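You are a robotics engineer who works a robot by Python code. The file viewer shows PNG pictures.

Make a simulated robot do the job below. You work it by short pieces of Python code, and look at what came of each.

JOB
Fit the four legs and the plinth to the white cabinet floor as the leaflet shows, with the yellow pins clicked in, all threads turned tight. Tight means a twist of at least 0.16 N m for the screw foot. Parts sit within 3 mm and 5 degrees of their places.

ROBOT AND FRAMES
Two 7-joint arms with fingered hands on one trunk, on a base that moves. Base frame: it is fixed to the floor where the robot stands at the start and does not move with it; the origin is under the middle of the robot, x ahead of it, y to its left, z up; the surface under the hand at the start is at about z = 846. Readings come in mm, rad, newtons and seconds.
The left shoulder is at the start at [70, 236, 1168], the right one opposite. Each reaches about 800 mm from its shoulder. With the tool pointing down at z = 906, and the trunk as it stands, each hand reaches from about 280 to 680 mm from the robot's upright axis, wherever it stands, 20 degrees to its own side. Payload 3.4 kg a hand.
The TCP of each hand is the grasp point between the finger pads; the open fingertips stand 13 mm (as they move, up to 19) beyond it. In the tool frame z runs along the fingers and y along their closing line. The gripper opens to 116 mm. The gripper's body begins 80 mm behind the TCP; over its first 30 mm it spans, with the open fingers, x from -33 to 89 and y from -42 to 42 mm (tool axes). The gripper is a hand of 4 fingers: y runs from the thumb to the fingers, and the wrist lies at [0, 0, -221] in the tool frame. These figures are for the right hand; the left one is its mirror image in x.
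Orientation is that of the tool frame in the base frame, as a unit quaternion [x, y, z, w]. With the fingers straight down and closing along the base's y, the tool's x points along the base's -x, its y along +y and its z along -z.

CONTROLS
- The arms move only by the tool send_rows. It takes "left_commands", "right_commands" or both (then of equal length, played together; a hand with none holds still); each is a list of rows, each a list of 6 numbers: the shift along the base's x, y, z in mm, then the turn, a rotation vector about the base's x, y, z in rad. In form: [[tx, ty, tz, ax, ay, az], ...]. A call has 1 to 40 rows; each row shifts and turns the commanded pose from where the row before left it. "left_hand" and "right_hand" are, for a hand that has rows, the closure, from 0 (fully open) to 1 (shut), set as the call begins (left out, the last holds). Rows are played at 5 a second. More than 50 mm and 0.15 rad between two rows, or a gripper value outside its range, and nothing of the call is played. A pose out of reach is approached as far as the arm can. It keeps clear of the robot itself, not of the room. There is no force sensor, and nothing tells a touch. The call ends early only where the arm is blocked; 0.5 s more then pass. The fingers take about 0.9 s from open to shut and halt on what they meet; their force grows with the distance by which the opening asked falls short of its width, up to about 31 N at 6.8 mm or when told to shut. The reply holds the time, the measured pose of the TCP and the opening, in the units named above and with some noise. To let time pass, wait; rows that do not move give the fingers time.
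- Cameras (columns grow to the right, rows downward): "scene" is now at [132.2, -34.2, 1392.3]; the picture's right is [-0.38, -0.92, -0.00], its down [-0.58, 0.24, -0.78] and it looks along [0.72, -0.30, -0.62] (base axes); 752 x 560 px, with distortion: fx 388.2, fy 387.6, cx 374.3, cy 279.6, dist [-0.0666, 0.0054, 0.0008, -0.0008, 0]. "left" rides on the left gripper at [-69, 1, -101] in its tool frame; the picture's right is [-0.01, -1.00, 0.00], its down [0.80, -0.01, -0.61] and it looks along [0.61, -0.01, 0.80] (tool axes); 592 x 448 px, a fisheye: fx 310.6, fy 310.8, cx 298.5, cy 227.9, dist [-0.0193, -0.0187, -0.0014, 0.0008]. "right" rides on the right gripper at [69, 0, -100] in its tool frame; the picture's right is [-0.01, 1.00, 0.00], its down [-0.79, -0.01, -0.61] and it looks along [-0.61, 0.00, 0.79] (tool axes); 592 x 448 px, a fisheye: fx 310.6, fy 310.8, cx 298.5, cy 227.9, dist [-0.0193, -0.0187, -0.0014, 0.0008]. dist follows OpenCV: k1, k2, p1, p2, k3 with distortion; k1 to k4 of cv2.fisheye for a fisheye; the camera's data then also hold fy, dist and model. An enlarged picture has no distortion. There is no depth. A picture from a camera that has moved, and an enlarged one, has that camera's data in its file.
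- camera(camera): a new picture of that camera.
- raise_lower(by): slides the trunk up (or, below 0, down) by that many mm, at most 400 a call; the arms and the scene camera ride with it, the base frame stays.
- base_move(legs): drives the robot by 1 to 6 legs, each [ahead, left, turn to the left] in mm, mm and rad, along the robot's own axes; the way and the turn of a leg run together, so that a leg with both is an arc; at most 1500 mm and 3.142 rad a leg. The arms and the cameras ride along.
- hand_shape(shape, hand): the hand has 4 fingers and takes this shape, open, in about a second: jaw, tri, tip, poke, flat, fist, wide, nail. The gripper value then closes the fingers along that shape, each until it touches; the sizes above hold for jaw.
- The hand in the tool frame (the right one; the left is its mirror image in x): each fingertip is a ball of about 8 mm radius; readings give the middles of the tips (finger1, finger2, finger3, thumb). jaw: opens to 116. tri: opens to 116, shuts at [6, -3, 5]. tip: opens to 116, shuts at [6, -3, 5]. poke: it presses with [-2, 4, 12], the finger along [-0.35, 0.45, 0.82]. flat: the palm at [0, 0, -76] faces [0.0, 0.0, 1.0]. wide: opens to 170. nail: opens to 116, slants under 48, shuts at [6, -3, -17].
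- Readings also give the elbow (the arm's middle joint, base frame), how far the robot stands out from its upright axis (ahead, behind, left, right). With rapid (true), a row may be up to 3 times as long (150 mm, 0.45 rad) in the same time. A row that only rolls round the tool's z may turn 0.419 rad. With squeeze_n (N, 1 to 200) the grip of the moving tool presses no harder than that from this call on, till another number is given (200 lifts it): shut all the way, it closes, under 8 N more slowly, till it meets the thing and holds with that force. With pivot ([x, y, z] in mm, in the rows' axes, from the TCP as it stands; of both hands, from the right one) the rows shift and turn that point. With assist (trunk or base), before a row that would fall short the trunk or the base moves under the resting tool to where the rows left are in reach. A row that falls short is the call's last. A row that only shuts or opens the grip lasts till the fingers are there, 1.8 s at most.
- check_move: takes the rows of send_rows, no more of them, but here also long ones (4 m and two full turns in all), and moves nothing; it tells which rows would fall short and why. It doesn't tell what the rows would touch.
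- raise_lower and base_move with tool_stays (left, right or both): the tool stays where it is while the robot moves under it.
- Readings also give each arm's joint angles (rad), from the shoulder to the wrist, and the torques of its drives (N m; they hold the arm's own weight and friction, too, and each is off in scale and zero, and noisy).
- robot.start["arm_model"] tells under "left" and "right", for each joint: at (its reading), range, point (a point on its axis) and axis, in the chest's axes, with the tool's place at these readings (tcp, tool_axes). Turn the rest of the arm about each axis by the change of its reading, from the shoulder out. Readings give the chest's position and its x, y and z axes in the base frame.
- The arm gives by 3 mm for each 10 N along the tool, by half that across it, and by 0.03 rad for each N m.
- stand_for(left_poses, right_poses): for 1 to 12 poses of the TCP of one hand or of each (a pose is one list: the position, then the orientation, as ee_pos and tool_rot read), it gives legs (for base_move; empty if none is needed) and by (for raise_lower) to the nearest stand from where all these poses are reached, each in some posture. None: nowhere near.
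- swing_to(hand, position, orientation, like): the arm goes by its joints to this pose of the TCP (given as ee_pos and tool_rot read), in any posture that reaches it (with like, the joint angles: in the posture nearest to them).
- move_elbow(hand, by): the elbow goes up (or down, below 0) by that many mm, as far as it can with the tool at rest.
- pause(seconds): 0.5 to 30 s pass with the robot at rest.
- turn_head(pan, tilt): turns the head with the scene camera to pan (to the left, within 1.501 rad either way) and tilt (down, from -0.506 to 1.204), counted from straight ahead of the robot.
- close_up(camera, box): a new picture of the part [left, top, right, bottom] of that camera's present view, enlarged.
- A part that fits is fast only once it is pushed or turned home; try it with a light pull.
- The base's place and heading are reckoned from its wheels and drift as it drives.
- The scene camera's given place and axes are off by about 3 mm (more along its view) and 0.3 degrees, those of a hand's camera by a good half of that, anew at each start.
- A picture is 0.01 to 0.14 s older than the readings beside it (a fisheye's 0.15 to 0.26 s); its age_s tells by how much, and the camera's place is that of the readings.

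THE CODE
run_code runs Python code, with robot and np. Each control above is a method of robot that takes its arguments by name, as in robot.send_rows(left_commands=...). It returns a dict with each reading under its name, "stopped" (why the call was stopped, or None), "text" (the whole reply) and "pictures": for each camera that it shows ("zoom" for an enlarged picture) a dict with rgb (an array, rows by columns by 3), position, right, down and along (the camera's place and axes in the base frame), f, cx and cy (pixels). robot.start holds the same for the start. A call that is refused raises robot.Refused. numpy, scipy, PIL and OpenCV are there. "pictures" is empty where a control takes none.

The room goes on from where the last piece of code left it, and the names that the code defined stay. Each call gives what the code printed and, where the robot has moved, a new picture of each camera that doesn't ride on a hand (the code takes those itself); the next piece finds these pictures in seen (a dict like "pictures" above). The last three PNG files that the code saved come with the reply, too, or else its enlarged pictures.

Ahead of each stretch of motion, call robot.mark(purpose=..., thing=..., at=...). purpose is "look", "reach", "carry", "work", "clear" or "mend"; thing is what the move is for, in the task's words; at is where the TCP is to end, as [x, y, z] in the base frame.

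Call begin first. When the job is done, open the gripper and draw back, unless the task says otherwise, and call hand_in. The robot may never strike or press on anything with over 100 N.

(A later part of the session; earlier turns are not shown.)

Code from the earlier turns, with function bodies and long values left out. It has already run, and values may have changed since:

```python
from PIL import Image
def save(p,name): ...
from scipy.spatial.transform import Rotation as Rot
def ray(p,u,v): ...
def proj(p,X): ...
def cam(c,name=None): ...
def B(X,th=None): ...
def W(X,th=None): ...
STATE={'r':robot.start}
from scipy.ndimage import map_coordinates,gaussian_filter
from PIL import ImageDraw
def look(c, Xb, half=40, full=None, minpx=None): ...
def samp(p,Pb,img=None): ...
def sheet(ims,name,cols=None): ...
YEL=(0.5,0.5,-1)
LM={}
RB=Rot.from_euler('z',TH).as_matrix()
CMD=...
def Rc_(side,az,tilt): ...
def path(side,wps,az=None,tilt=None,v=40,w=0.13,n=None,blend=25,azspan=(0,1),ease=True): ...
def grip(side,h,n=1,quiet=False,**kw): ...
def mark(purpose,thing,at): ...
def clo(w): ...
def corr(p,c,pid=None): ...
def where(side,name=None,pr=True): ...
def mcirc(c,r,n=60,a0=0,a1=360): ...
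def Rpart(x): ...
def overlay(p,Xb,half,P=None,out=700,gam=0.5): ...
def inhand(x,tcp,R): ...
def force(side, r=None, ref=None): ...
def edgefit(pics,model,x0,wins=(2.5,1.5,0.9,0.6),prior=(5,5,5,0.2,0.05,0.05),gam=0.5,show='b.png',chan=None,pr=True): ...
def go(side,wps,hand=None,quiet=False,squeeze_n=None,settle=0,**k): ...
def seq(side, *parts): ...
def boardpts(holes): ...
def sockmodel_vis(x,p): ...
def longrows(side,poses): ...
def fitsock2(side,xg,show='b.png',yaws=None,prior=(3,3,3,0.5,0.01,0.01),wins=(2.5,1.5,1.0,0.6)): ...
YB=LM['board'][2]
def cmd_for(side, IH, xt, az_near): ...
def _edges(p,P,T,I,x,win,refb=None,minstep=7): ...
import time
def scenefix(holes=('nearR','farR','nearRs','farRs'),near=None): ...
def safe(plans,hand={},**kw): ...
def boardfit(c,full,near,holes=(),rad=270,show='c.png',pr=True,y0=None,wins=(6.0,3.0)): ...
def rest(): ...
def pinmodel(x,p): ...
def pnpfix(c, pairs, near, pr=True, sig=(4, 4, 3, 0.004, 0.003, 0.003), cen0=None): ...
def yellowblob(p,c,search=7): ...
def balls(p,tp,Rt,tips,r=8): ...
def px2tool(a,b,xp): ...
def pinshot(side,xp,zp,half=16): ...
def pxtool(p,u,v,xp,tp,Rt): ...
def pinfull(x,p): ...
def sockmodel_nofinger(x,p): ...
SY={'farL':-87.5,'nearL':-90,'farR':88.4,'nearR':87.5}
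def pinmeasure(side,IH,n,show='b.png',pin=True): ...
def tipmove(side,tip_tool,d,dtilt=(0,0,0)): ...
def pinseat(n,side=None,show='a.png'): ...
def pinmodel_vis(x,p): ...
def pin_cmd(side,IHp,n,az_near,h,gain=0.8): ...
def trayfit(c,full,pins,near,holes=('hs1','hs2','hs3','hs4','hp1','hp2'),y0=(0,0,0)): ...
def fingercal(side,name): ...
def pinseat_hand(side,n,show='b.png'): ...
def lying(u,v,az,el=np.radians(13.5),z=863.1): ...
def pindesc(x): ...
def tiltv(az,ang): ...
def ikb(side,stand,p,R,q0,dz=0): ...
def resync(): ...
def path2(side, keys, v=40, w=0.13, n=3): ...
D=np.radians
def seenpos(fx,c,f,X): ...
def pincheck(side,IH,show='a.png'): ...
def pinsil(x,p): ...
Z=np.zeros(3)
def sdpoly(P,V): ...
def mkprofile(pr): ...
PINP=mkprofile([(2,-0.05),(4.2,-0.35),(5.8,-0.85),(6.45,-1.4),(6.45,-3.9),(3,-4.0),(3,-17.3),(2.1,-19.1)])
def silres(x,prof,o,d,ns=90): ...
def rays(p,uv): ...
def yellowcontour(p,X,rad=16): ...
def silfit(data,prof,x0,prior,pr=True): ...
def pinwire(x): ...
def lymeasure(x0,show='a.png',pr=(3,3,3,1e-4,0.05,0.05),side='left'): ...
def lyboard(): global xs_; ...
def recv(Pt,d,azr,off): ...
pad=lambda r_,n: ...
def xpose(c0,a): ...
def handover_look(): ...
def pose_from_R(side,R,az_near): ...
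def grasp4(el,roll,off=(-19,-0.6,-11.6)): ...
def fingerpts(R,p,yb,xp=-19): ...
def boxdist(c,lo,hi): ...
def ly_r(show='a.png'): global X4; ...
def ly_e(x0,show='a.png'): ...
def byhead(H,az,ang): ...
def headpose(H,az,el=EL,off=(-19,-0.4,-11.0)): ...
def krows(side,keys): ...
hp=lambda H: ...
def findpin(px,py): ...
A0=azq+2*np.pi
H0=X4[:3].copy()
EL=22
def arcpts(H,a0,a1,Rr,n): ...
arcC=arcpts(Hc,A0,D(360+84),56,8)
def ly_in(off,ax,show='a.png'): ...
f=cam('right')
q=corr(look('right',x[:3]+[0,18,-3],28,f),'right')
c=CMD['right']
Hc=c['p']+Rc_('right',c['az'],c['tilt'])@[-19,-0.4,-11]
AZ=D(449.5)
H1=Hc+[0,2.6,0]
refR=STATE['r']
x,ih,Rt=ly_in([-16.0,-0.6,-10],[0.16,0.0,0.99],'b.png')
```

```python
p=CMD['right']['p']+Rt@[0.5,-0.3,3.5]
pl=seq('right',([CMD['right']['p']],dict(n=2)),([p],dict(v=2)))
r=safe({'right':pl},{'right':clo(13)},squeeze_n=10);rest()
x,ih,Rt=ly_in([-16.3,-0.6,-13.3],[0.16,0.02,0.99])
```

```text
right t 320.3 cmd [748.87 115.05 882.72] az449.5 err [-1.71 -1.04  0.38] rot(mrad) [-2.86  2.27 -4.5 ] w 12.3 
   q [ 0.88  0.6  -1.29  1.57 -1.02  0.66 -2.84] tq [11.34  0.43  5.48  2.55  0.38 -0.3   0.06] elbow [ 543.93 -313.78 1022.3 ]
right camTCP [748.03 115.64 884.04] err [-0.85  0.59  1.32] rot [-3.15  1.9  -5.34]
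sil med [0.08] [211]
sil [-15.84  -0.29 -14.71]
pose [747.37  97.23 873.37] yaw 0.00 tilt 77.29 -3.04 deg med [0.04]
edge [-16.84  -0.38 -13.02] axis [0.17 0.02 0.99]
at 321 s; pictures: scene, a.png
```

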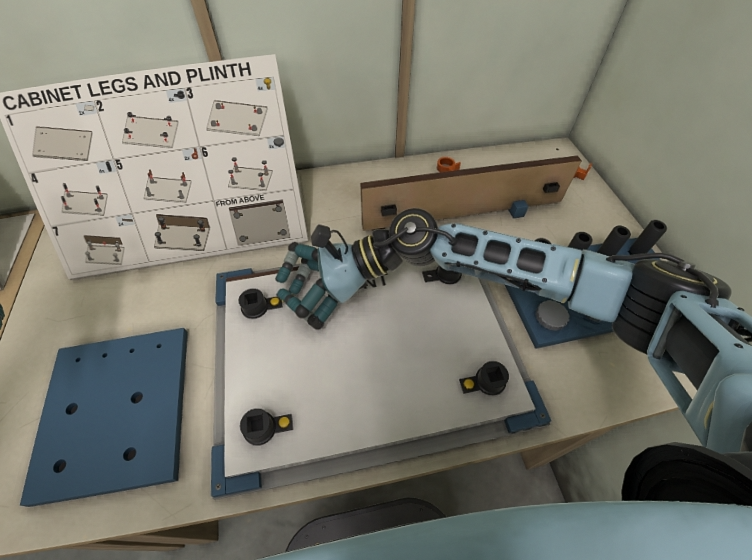

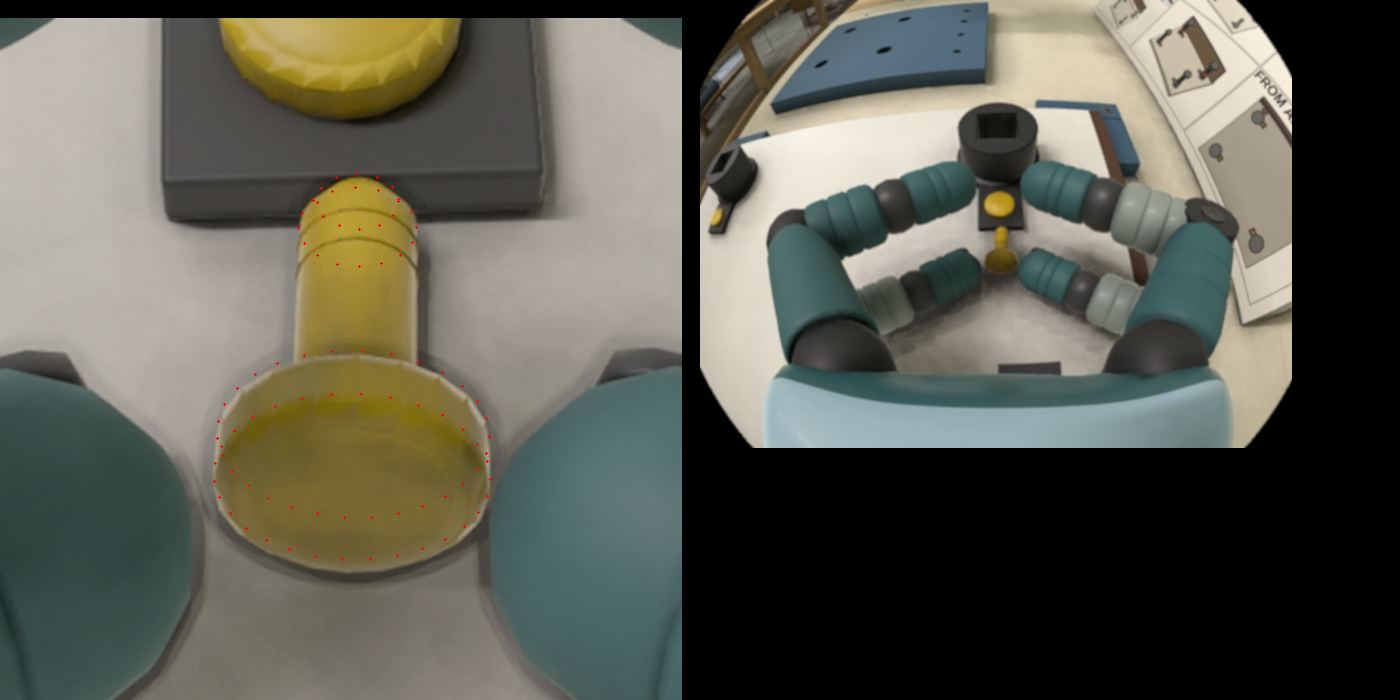

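```python
p=CMD['right']['p']+Rt@[0.0,0.2,0.7]
r=go('right',[p],v=3,quiet=True)
r=grip('right',1.0,1,squeeze_n=10,quiet=True);print(r['right_fingertips'],force('right',None,refR))
time.sleep(0.3)
x,ih,Rt=ly_in([-16.5,-0.6,-13.0],[0.16,0.02,0.99])
```

```text
[[19.4, 6.0, -19.7], [-18.3, 8.8, -19.6], [-18.6, -10.2, -16.3], [19.4, -7.1, -18.3]] [-0.1  -1.36  0.8 ]
right camTCP [747.62 116.48 883.09] err [-1.46  0.79  0.63] rot [-3.36  3.53 -4.26]
sil med [0.84] [143]
sil [ -7.68   3.57 -12.25]
pose [751.12 102.91 880.53] yaw -0.00 tilt 77.10 -2.39 deg med [0.11]
edge [ -7.47   3.69 -11.56] axis [0.16 0.02 0.99]
at 323 s; pictures: scene, a.png
```

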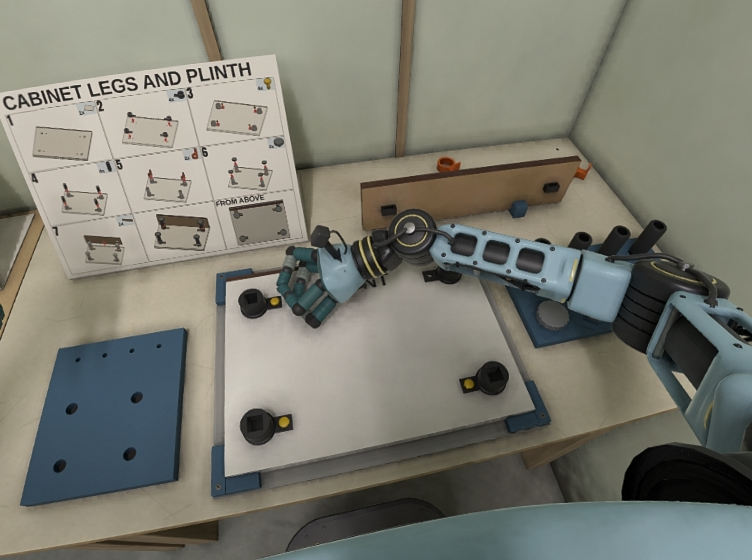

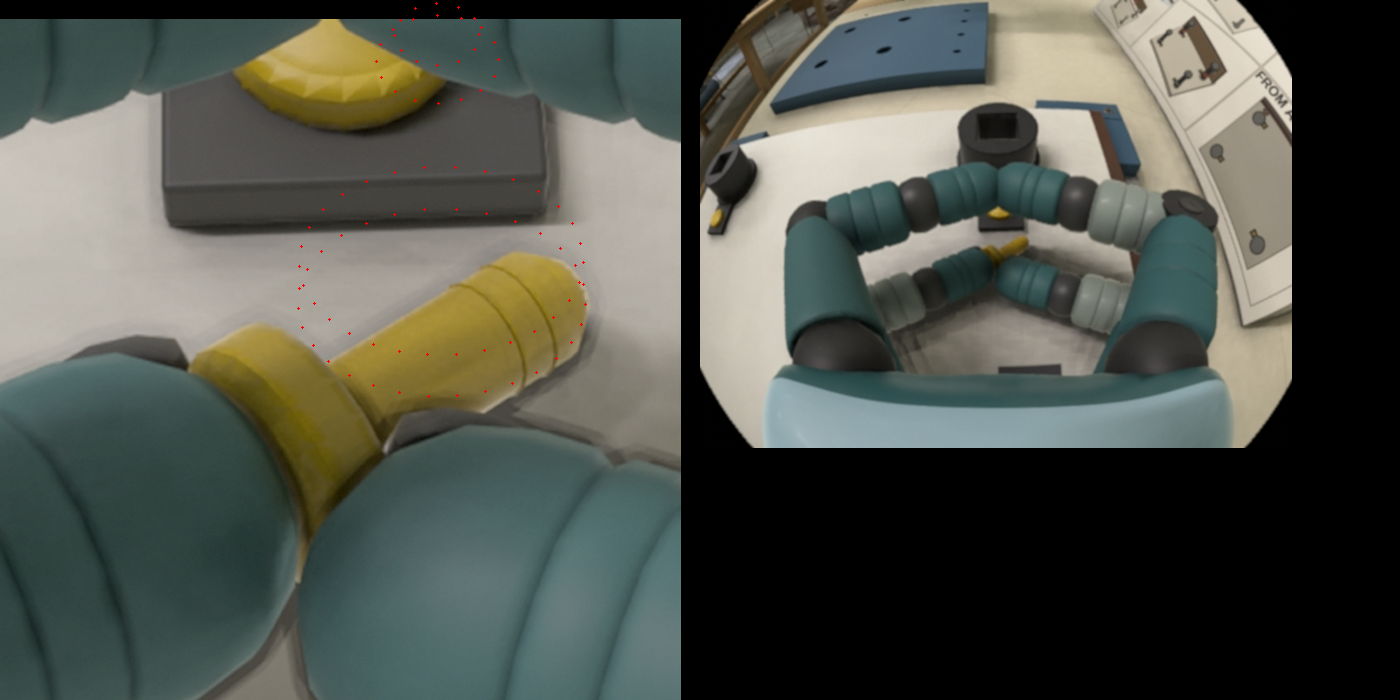

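```python
def pinsil_in(off,ax,show='a.png',pr=(3,3,3,1e-4,0.3,0.3),rad=15):
    f,tp,Rt=where('right');x0=xpose(tp+Rt@np.array(off,float),-Rt@np.array(ax,float)/np.linalg.norm(ax));c=x0[:3]-9*Rpart(x0)[:,2];q=corr(look('right',c,19,f),'right')
    uv=yellowcontour(q,c,11);u0=proj(q,W(c))[0];s2=q['f']/((W(c)-q['position'])@q['along']);uv=uv[np.linalg.norm(uv-u0,axis=1)<rad*s2]
    x=silfit([(q,uv)],PINP,x0,pr);ih=inhand(x,tp,Rt);print('top',ih[0],'axis',-ih[1][:,2],'tip',ih[0]-19.1*ih[1][:,2]);pindesc(x)
    sheet([overlay(q,c,19,pinwire(x),out=700,gam=0.7),f],show);return x,ih,Rt,q,uv
x,ih,Rt,q,uv=pinsil_in([-16.3,-3.5,-12.5],[0.1,0.82,0.57],rad=12.5)
Sf=cam('scene');sheet([look('scene',x[:3],50,Sf)],'b.png');print(STATE['r']['right_fingertips'])
```

```text
right camTCP [747.61 116.48 883.07] err [-1.47  0.78  0.61] rot [-3.35  3.51 -4.26]
sil med [0.05] [156]
top [-16.55  -5.02 -11.76] axis [0.1  0.79 0.6 ] tip [-14.56  10.16  -0.33]
head top [742.33  99.4  872.2 ] az 36.0 el 7.6 tip [757.65 110.54 869.68]
[[19.4, 6.0, -19.7], [-18.3, 8.8, -19.6], [-18.6, -10.2, -16.3], [19.4, -7.1, -18.3]]
at 323 s; pictures: a.png, b.png
```

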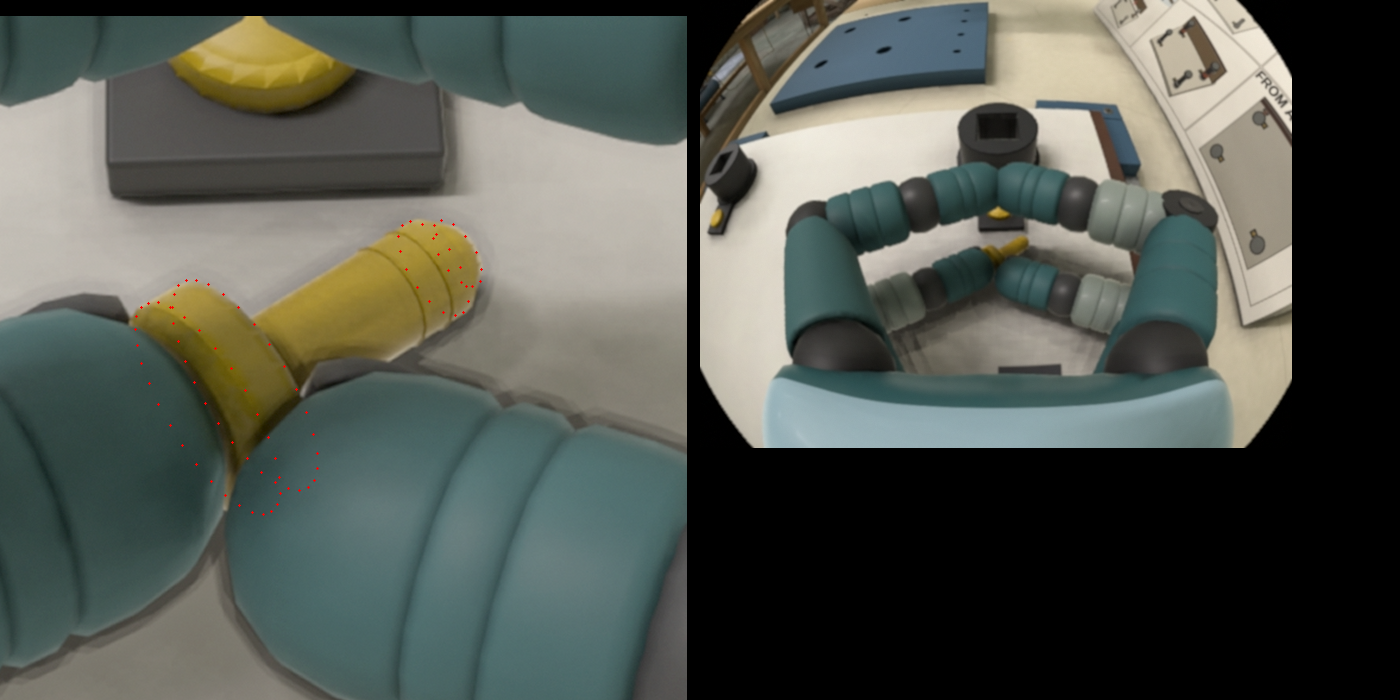

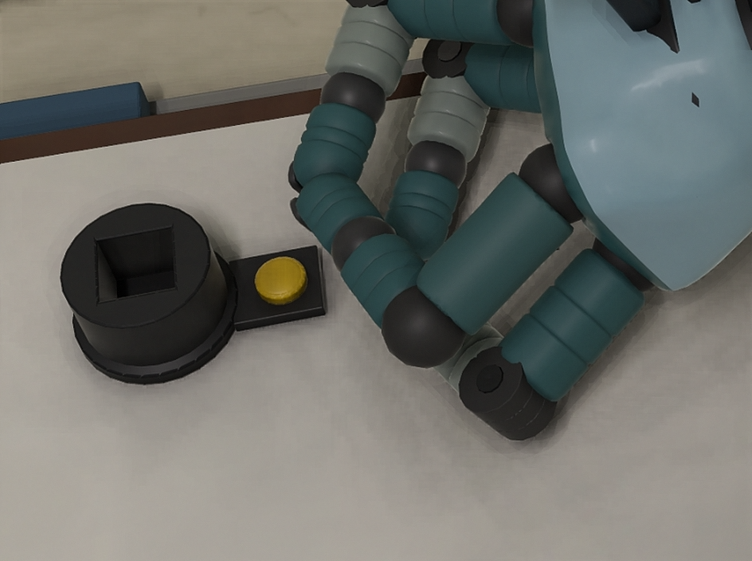

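```python
f,tp,Rt=where('right',pr=False);fc=corr(f,'right')
def px_tool(p,u,v,xp):
    d=Rt.T@(RB.T@ray(p,u,v));o=Rt.T@(B(p['position'])-tp);return o+d*(xp-o[0])/d[0]
im=Image.fromarray(f['rgb'].astype(np.uint8)).crop((280,140,560,380)).resize((1120,960),Image.BICUBIC);d=ImageDraw.Draw(im)
for xp,col in((-16,(255,0,0)),(22,(255,255,0))):
    for s in (0,10,20,30,40,50,60):
        P=tp+Rt@[xp,6+s*np.cos(D(27)),-18.5-s*np.sin(D(27))];a=(proj(fc,W(P))[0]-[280,140]+0.5)*4;d.ellipse([a[0]-3,a[1]-3,a[0]+3,a[1]+3],fill=col)
im.save('a.png')
for nm,u,v,xp in[('near ball',321,183,22),('near dip',375,191,22),('near pip disc',491,203,33),('far ball',315,274,-16),('far dip',365,288,-16)]: print(nm,px_tool(fc,u,v,xp))
```

```text
near ball [ 22.     5.68 -17.4 ]
near dip [ 22.    21.25 -21.91]
near pip disc [ 33.    44.98 -44.51]
far ball [-16.     4.77 -17.84]
far dip [-16.    22.54 -25.39]
at 323 s; pictures: a.png
```

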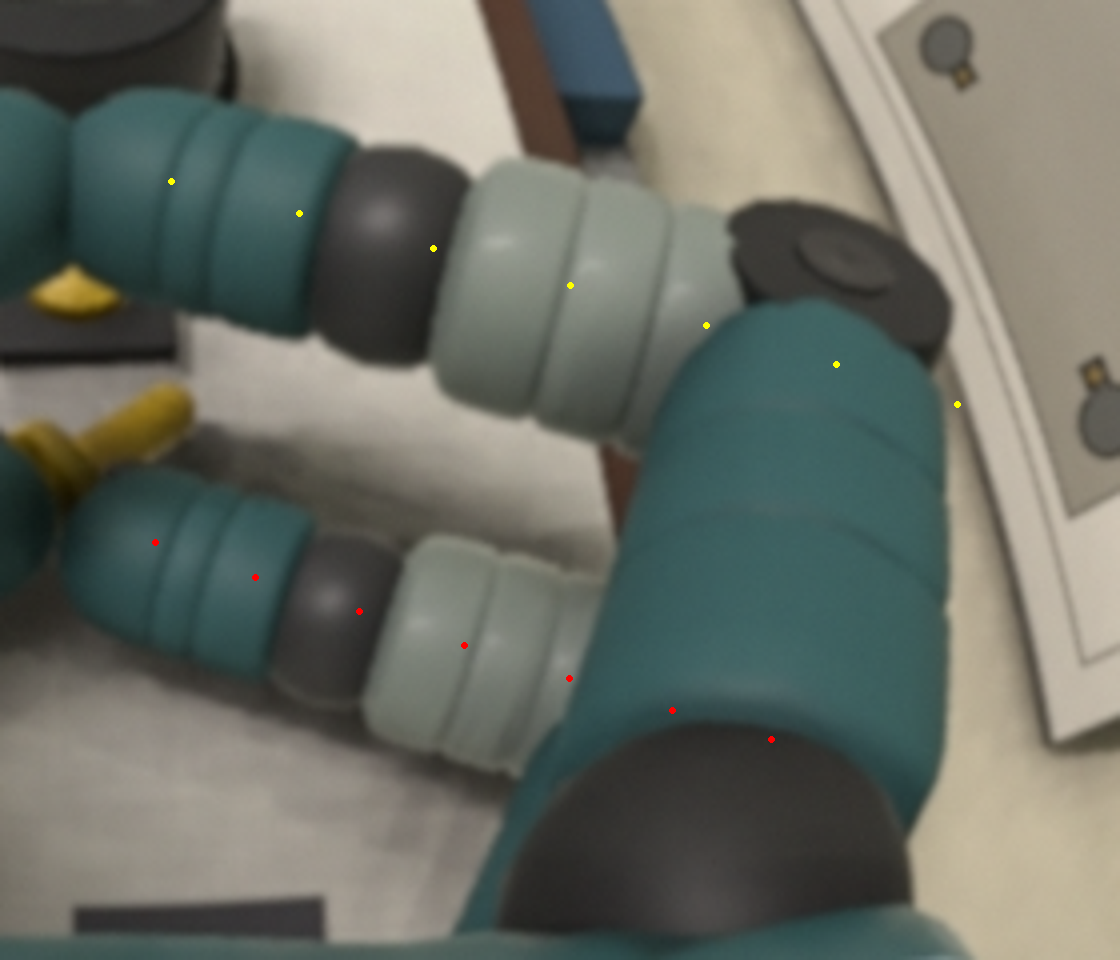

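```python
r=robot.camera(camera='right');print([k for k in r.keys()]);print(r.get('right_fingertips'))
f,tp,Rt=where('right',pr=False);c=tp+Rt@[-16,0,-13];q=corr(look('right',c,22,f),'right')
def ballfit(q,t0,xp,sgn):
    im=gaussian_filter(q['rgb'].astype(float),(1,1,0));g=np.linalg.norm(np.stack(np.gradient(im,axis=(0,1)),-1).reshape(*im.shape[:2],-1),axis=2);o=B(q['position']);best=[]
    for y in np.arange(t0[0]-4,t0[0]+4,0.2):
        for z in np.arange(t0[1]-4,t0[1]+4,0.3):
            c=tp+Rt@[xp,y,z];d=(c-o)/np.linalg.norm(c-o);a=-Rt[:,1]*sgn;a=a-d*(a@d);a/=np.linalg.norm(a);b=np.cross(d,a);th=np.radians(np.arange(-85,86,5))
            best.append((np.clip(samp(q,c+7.75*(np.outer(np.cos(th),a)+np.outer(np.sin(th),b)),g),0,8).mean(),y,z,c+7.75*(np.outer(np.cos(th),a)+np.outer(np.sin(th),b))))
    best.sort(key=lambda a:-a[0]);print(sgn,best[0][1:3]);return best[0]
b1=ballfit(q,(6.5,-19.5),-16,1);b2=ballfit(q,(-9.5,-16.5),-16,-1)
xe=edgefit([q],pinsil,x,chan=YEL,gam=1,prior=(3,3,3,1e-4,0.1,0.1),wins=(1.0,0.7,0.5),show=None);ie=inhand(xe,tp,Rt);print(ie[0],-ie[1][:,2])
sheet([overlay(q,c,22,np.r_[b1[3],b2[3],pinwire(xe)],out=1000,gam=0.7)],'a.png')
```

```text
['stopped', 'text', 'taken', 'pictures']
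None
1 (np.float64(4.100000000000001), np.float64(-20.799999999999994))
-1 (np.float64(-10.300000000000011), np.float64(-15.399999999999988))
pose [742.35  99.16 872.75] yaw 0.00 tilt 48.51 -66.53 deg med [0.03]
[-16.1   -4.99 -12.19] [0.1  0.79 0.6 ]
at 323 s; pictures: a.png
```

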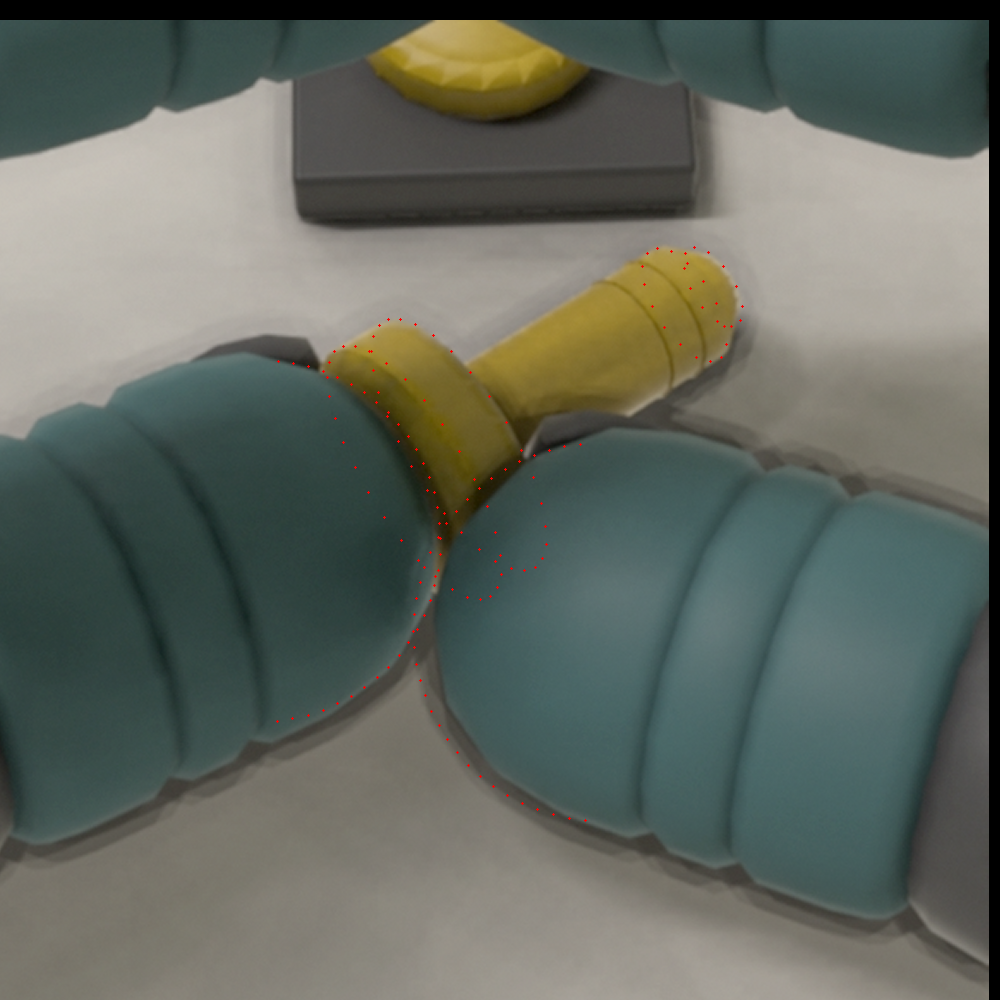

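```python
IHs=ie;TIPs=ie[0]-19.1*ie[1][:,2];AXs=-ie[1][:,2];print(TIPs)
def Rlean(th,al=2.5,az=90): 
    return Rot.from_euler('z',D(az-90)).as_matrix()@Rot.from_rotvec(tiltv(-np.pi/2,D(al))).as_matrix()@Rot.from_rotvec(tiltv(np.pi,D(th))).as_matrix()@Rc_('right',D(450),Z)
def bytip(T,R):
    az,tl=pose_from_R('right',R,D(450));return np.array(T,float)-R@TIPs,az,tl
Rf_=Rlean(38);print('pin axis at the end',Rf_@AXs)
c=CMD['right'];Rn=Rc_('right',c['az'],c['tilt']);T0=c['p']+Rn@TIPs;print(T0)
from scipy.spatial.transform import Slerp
sl=Slerp([0,1],Rot.from_matrix([Rn,Rf_]))
Th=np.r_[LM['farRs'][:2]+[1.5,1.0],867.9+9]
keys=[bytip([735,50,897],sl(0.25).as_matrix()),bytip([735,-30,900],sl(0.62).as_matrix()),bytip(Th+[-1,10,14],sl(0.97).as_matrix()),bytip(Th,Rf_)]
lift=path('right',[c['p']+[-1,-4,10],c['p']+[-3,-10,24]],v=5,blend=6)
keep=CMD['right'];CMD['right']=lift[1];pl=path2('right',keys,v=22,w=0.1);CMD['right']=pl[1];more=krows('right',[bytip(Th+[0,0,-15],Rf_)]);CMD['right']=keep
print(len(lift[0]),len(pl[0]));print(robot.check_move(right_commands=lift[0]+pl[0]+more)['text'])
q=STATE['r']['right_joint angles']
for k in keys: q,e,el_,dd=ikb('right',(284,54,0),k[0],Rc_('right',k[1],k[2]),q);print(q,e,el_,dd,k[0]-221*Rc_('right',k[1],k[2])[:,2])
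```

```text
[-14.13  10.17  -0.74]
pin axis at the end [ 0.26  0.06 -0.96]
[759.2  109.63 869.64]
8 19
every row is in reach
right fingertips at the last pose, as now bent (base frame): [[558.0, -514.0, 879.0], [537.0, -546.0, 882.0], [524.0, -537.0, 887.0], [551.0, -509.0, 886.0]]
[ 1.13  0.71 -1.39  1.66 -1.11  0.95 -2.49] 1.8548312409541798e-05 [ 558.32 -338.61 1080.03] 431.63491282175016 [ 759.26 -111.86 1045.43]
[ 1.36  0.6  -1.52  1.42 -1.12  1.47 -2.37] 2.1977161998372815e-05 [ 589.42 -310.65 1121.78] 475.978996937547 [ 815.31 -108.55 1090.26]
[ 1.44  0.36 -1.68  0.99 -1.2   1.89 -2.46] 3.874107205080896e-05 [ 615.38 -249.92 1132.84] 535.419905604914 [ 871.18  -95.86 1072.85]
[ 1.42  0.33 -1.71  0.92 -1.22  1.91 -2.5 ] 5.917283366805089e-06 [ 616.33 -242.11 1126.5 ] 542.3073154144261 [ 875.21  -98.   1055.94]
at 323 s; pictures: scene
```

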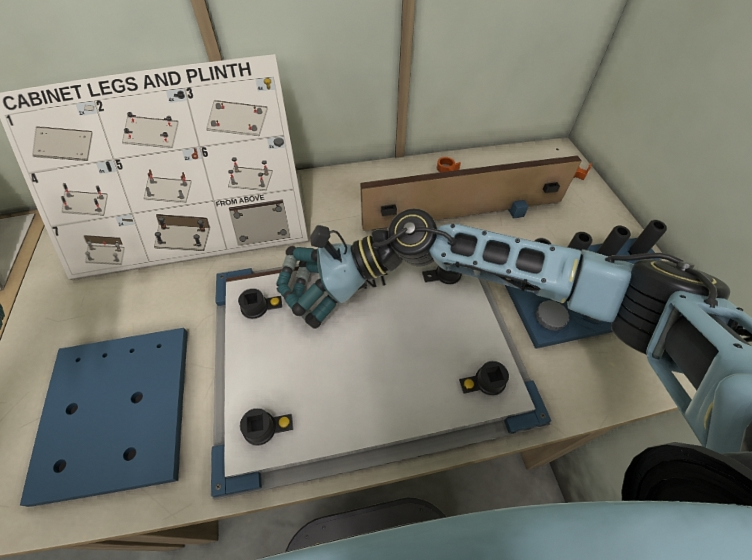

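```python
mark('carry','yellow pin',keys[-1][0])
r=safe({'right':lift});rest();print(STATE['r']['right_fingertips'])
def pinsil_edge(IH,show='a.png',rad=12.5):
    x,ih,Rt,q,uv=pinsil_in(IH[0],-IH[1][:,2],show,pr=(2,2,2,1e-4,0.15,0.15),rad=rad);f,tp,Rt=where('right',pr=False)
    xe=edgefit([q],pinsil,x,chan=YEL,gam=1,prior=(3,3,3,1e-4,0.1,0.1),wins=(1.0,0.7,0.5),show=None,pr=False);ie=inhand(xe,tp,Rt);print('edge top',ie[0],'axis',-ie[1][:,2],'tip',ie[0]-19.1*ie[1][:,2]);return xe,ie,f,tp,Rt
xe,ie,f,tp,Rt=pinsil_edge(IHs)
```

```text
right t 325.1 cmd [746.08 105.69 906.46] az449.5 err [-1.54  1.57  0.84] rot(mrad) [-3.62  0.8  -5.5 ] w 0.0 
   q [ 0.92  0.66 -1.29  1.65 -1.03  0.66 -2.77] tq [10.43  1.33  5.82  2.75  0.38 -0.33  0.06] elbow [ 539.27 -329.08 1034.3 ]
[[19.1, 5.5, -18.5], [-19.3, 6.2, -21.3], [-18.4, -10.4, -15.9], [18.8, -6.3, -19.1]]
right camTCP [744.65 105.97 906.49] err [-1.44  0.27  0.03] rot [-2.73  2.23 -7.51]
sil med [0.06] [153]
top [-16.59  -5.13 -11.91] axis [0.11 0.82 0.57] tip [-14.57  10.48  -1.09]
head top [739.21  88.77 895.63] az 33.7 el 6.8 tip [754.99  99.29 893.38]
edge top [-15.99  -5.11 -12.58] axis [0.1  0.82 0.56] tip [-14.07  10.58  -1.85]
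at 326 s; pictures: scene, a.png
```

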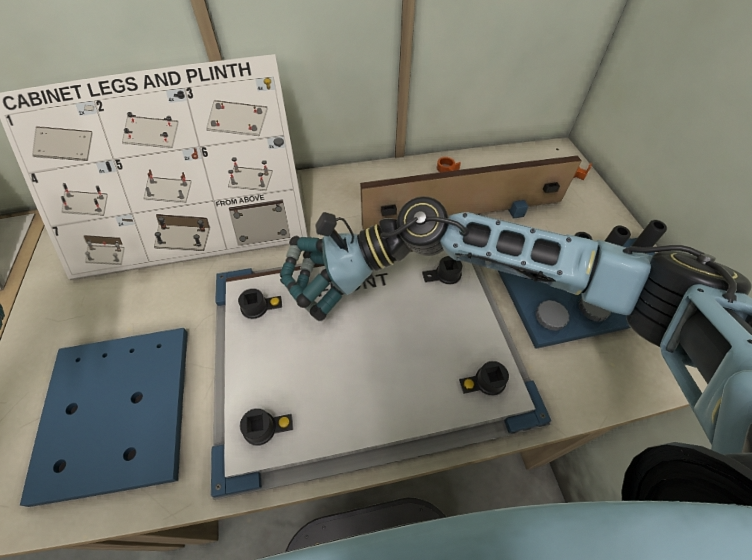

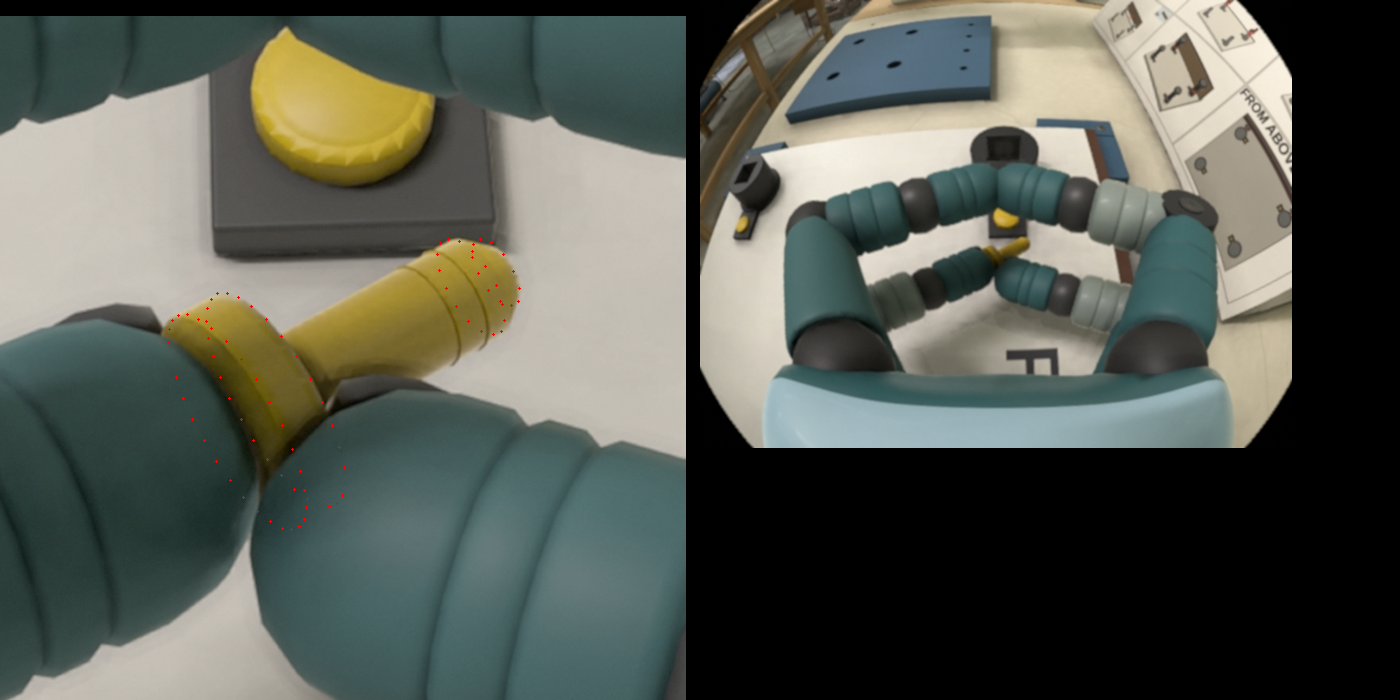

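```python
IHs=ie;TIPs=ie[0]-19.1*ie[1][:,2]
Th=np.r_[LM['farRs'][:2]+[1.5,1.0],867.9+9]
keys=[bytip([735,50,897],sl(0.25).as_matrix()),bytip([735,-30,900],sl(0.62).as_matrix()),bytip(Th+[-1,10,14],sl(0.97).as_matrix()),bytip(Th,Rf_)]
pl=path2('right',keys,v=22,w=0.1)
r=safe({'right':pl});rest();print(STATE['r']['right_fingertips'])
save(cam('right'),'b.png')
xe,ie,f,tp,Rt=pinsil_edge(IHs)
```

```text
right t 330.0 cmd [ 738.15 -105.68  881.34] az449.1 err [-1.57 -0.12  1.76] rot(mrad) [5.28 2.59 0.71] w 0.0 
   q [ 1.42  0.35 -1.69  0.98 -1.23  1.91 -2.48] tq [13.91  0.78  4.56 -0.42  0.18  0.34 -0.05] elbow [ 613.47 -253.19 1124.4 ]
[[19.1, 5.5, -18.5], [-19.0, 4.9, -22.0], [-18.4, -10.4, -15.9], [18.8, -6.3, -19.1]]
right camTCP [ 737.34 -105.62  883.16] err [-0.81  0.06  1.82] rot [4.86 0.57 1.18]
sil med [0.07] [161]
top [-16.    -5.24 -12.43] axis [0.08 0.84 0.53] tip [-14.51  10.88  -2.29]
head top [ 740.89 -121.11  896.79] az 7.1 el 70.1 tip [ 747.34 -120.3   878.83]
edge top [-15.56  -5.17 -12.82] axis [0.08 0.85 0.53] tip [-14.04  10.99  -2.77]
at 330 s; pictures: scene, b.png, a.png
```

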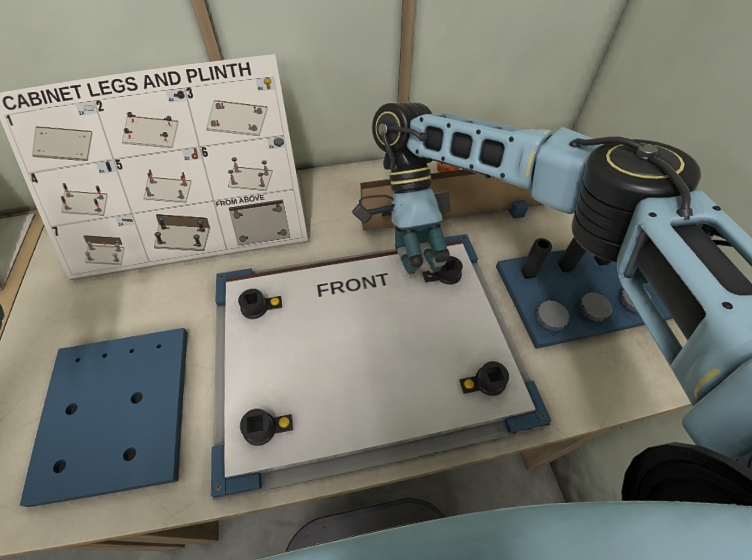

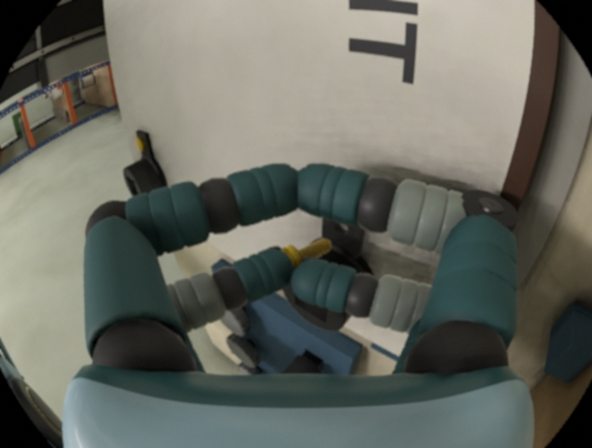

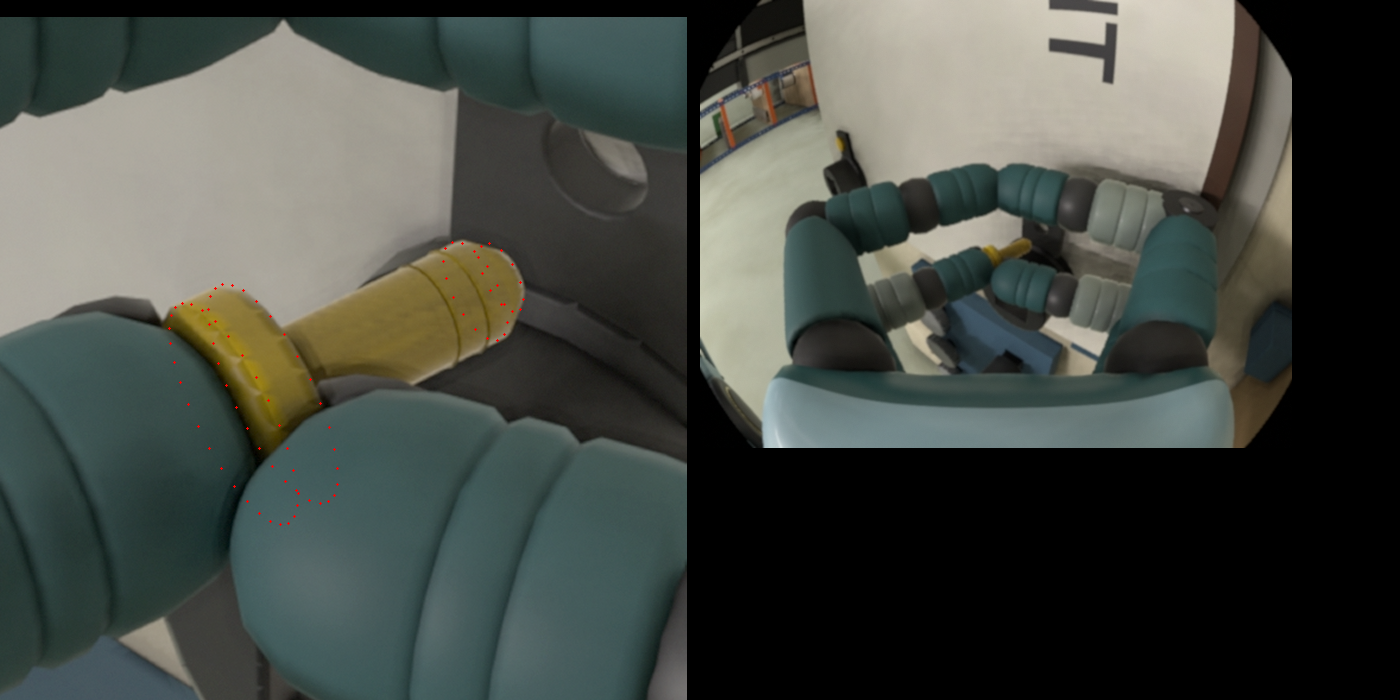

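```python
def slantmeasure(IH,show='a.png',rad=12.5):
    xe,ie,f,tp,Rt=pinsil_edge(IH,'c.png',rad)
    n='farR';q=corr(look('right',LM[n]+[0,18,10],40,f),'right');best=None
    for du,dv in [(0,0),(0,-2),(0,2),(2,0),(-2,0),(0,4)]:
        xs=edgefit([q],sockmodel_nofinger,[LM[n][0]+du,LM[n][1]+dv,887.8,np.radians(SY[n]),0,0],prior=(5,5,2,0.1,0.002,0.002),gam=0.6,wins=(3,1.8,1,0.6),show=None,pr=False)
        g=gaussian_filter(255*(q['rgb'].mean(2)/255)**0.6,1.2);sc=samp(q,sockmodel_nofinger(xs,q)[0]@Rpart(xs).T+xs[:3],np.clip(np.hypot(*np.gradient(g)),0,5)).mean()
        if best is None or sc>best[0]: best=(sc,xs)
    xs=best[1];hole=xs[:3]+Rpart(xs)@[32,0,-20.2];tip=xe[:3]-19.1*Rpart(xe)[:,2];bh=xs[:3]+np.r_[32*np.cos(YB+np.pi/2),32*np.sin(YB+np.pi/2),-24]
    print('HAND: socket off',xs[:3]-[*LM[n][:2],887.8],'yaw %.1f'%np.degrees(xs[3]),'tip-tab hole',tip-hole,'tip-board hole',tip-bh)
    Sf,fx=scenefix();c=np.r_[LM['farRs'][:2],875];qs=fx(look('scene',c,22,Sf,minpx=25))
    xw=xe.copy();xw[:3]-=xs[:3]-[*LM[n][:2],887.8]
    hs=hole-(xs[:3]-[*LM[n][:2],887.8])
    sheet([overlay(q,hole+[0,-8,8],30,np.r_[sockmodel_nofinger(xs,q)[0]@Rpart(xs).T+xs[:3],pinwire(xe)],out=700,gam=0.6),overlay(qs,c,20,np.r_[pinwire(xw),mcirc(hs,3.6,24)[0]],out=700,gam=0.6)],show)
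    return ie,tip-hole,tip-bh,qs,xw
ie,dh,db,qs,xw=slantmeasure(ie)
```

```text
right camTCP [ 737.32 -105.63  883.15] err [-0.83  0.05  1.82] rot [4.87 0.63 1.16]
sil med [0.08] [160]
top [-16.    -5.23 -12.43] axis [0.08 0.84 0.53] tip [-14.52  10.88  -2.28]
head top [ 740.87 -121.11  896.78] az 7.0 el 70.2 tip [ 747.3  -120.31  878.81]
edge top [-15.57  -5.16 -12.82] axis [0.08 0.85 0.53] tip [-14.06  10.98  -2.72]
HAND: socket off [-0.32  1.36  0.18] yaw 88.6 tip-tab hole [ 1.21 -0.25 11.3 ] tip-board hole [ 1.84 -0.25 15.1 ]
scene board seen off by [-0.23 -0.81 -0.44] mrad [ 1.33 -0.42  1.47] n(u,v) 183 254 of 437 med mm 0.01
at 330 s; pictures: c.png, a.png
```

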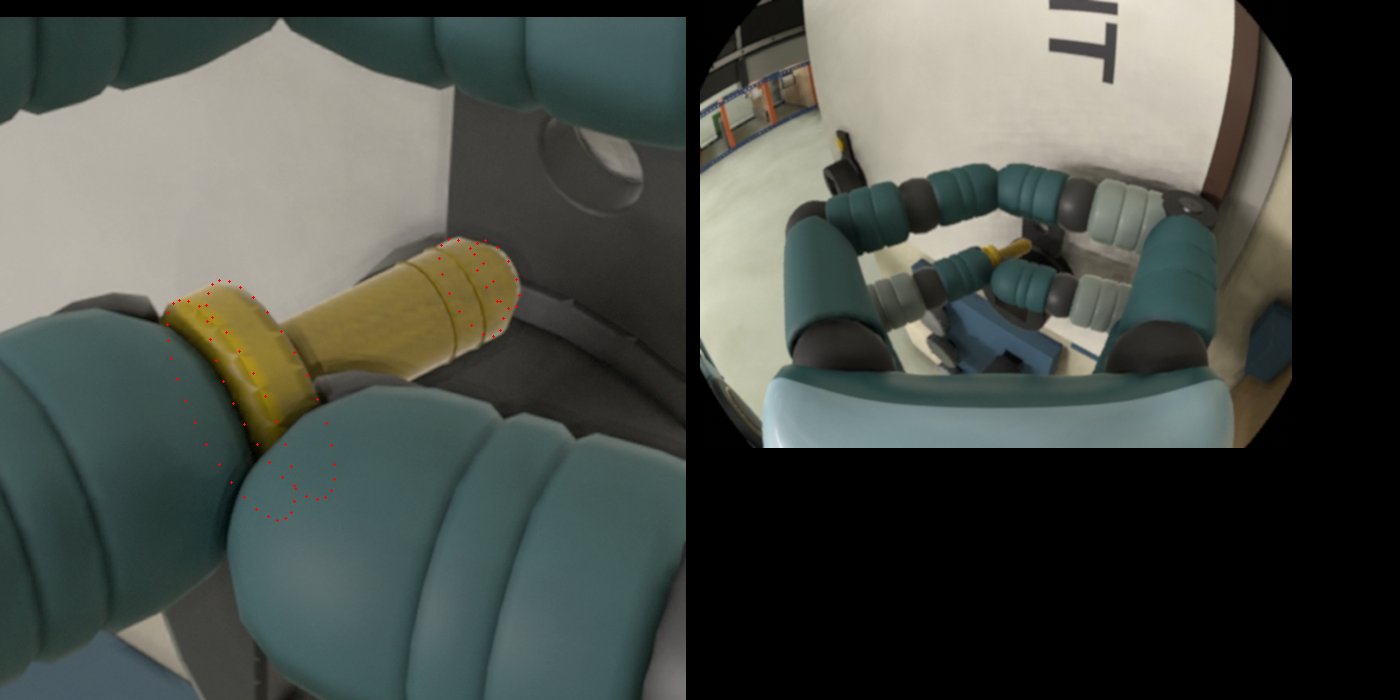

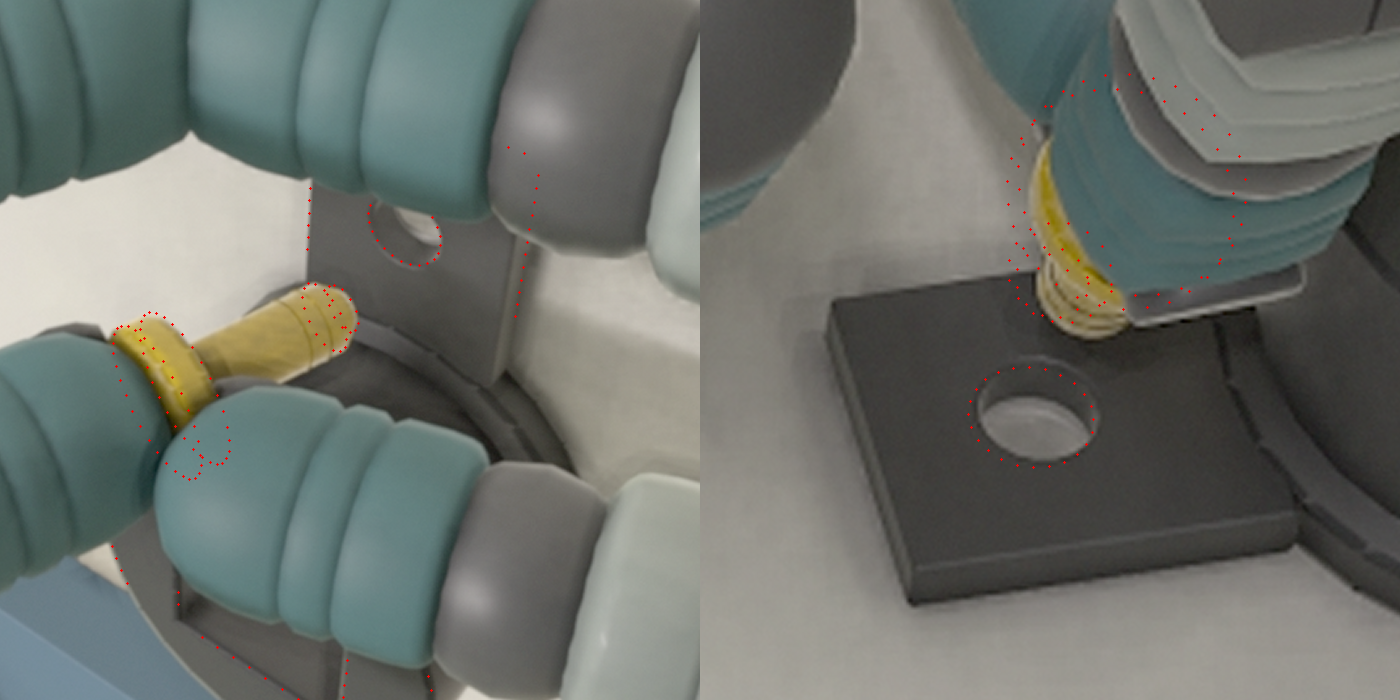

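```python
def jointmeasure(IH,show='a.png',rad=12.5):
    f,tp,Rt=where('right');n='farR';q=corr(look('right',LM[n]+[0,18,10],40,f),'right');best=None
    for du,dv in [(0,0),(0,-2),(0,2),(2,0),(-2,0),(0,4)]:
        xs=edgefit([q],sockmodel_nofinger,[LM[n][0]+du,LM[n][1]+dv,887.8,np.radians(SY[n]),0,0],prior=(5,5,2,0.1,0.002,0.002),gam=0.6,wins=(3,1.8,1,0.6),show=None,pr=False)
        g=gaussian_filter(255*(q['rgb'].mean(2)/255)**0.6,1.2);sc=samp(q,sockmodel_nofinger(xs,q)[0]@Rpart(xs).T+xs[:3],np.clip(np.hypot(*np.gradient(g)),0,5)).mean()
        if best is None or sc>best[0]: best=(sc,xs)
    xs=best[1];holeH=xs[:3]+Rpart(xs)@[32,0,-20.0]
    Sf,fx=scenefix();c=np.r_[LM['farRs'][:2],873];qs=fx(look('scene',c,20,Sf,minpx=25))
    xq=edgefit([qs],sockmodel_nofinger,[*LM[n][:2],887.9,np.radians(SY[n]),0,0],prior=(1,1,0.01,0.1,1e-4,1e-4),gam=0.6,wins=(1.5,1,0.6),show=None,pr=False);hole=xq[:3]+Rpart(xq)@[32,0,-20.0]
    off=holeH-hole;x0=xpose(tp+Rt@IH[0],Rt@IH[1][:,2]);cc=x0[:3]-9*Rpart(x0)[:,2];qh=corr(look('right',cc,19,f),'right')
    uv=yellowcontour(qh,cc,11);u0=proj(qh,W(cc))[0];s2=qh['f']/((W(cc)-qh['position'])@qh['along']);uv=uv[np.linalg.norm(uv-u0,axis=1)<rad*s2]
    qh=dict(qh);qh['position']=qh['position']-W(off);x0[:3]-=off
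    data=[(qh,uv)]
    try: data.append((qs,yellowcontour(qs,cc-off,14)))
    except Exception as e: print('no scene contour')
    x=silfit(data,PINP,x0,(2,2,2,1e-4,0.1,0.1));tip=x[:3]-19.1*Rpart(x)[:,2]
    xx=x.copy();xx[:3]+=off;ih=inhand(xx,tp,Rt);print('off',off,'yaw %.1f'%np.degrees(xq[3]),'tab hole - board hole',hole[:2]-LM['farRs'][:2],'\ntip - tab hole',tip-hole,'axis',-Rpart(x)[:,2],'in hand',ih[0],-ih[1][:,2])
    P=np.r_[pinwire(x),mcirc(hole,3.6,24)[0]]
    sheet([overlay(qh,cc-off+[0,0,-3],19,P,out=700,gam=0.6),overlay(qs,c,18,P,out=700,gam=0.6)],show);return ih,tip-hole,hole,x
ih,dh,hole,x=jointmeasure(ie,'b.png')
p=CMD['right']['p']+np.array([-0.5,0,2.0])-dh
r=go('right',[p],v=4);rest();refR=STATE['r']
ih,dh,hole,x=jointmeasure(ih)
```

```text
right camTCP [ 737.3  -105.63  883.15] err [-0.85  0.05  1.81] rot [4.88 0.69 1.15]
scene board seen off by [-0.22 -0.79 -0.41] mrad [ 1.4  -0.45  1.56] n(u,v) 185 258 of 443 med mm 0.01 
sil med [0.08, 0.07] [160, 181]
off [-0.65  1.85  0.09] yaw 87.5 tab hole - board hole [ 0.99 -0.5 ] 
tip - tab hole [ 0.16 -1.67  9.88] axis [ 0.31  0.01 -0.95] in hand [-16.41  -4.83 -11.81] [0.05 0.83 0.56]
right t 331.6 cmd [ 737.49 -104.01  873.46] az449.1 err [-0.38  1.2   0.84] rot(mrad) [5.28 2.59 0.71] w 0.0 
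   q [ 1.4   0.34 -1.69  0.96 -1.24  1.89 -2.48] tq [13.72  0.84  4.4  -0.12  0.23  0.34  0.  ] elbow [ 615.5  -248.86 1121.1 ]
right camTCP [ 737.59 -102.45  875.22] err [0.1  1.56 1.75] rot [7.04 1.16 3.77]
scene board seen off by [-0.16 -0.79 -0.43] mrad [ 1.36 -0.26  1.6 ] n(u,v) 185 256 of 441 med mm 0.01 
sil med [0.1, 0.04] [160, 162]
off [0.52 3.   1.25] yaw 87.7 tab hole - board hole [ 0.97 -0.47] 
tip - tab hole [-0.17  1.18  1.67] axis [ 0.32  0.03 -0.95] in hand [-15.85  -5.16 -12.65] [0.06 0.83 0.55]
at 332 s; pictures: scene, b.png, a.png
```

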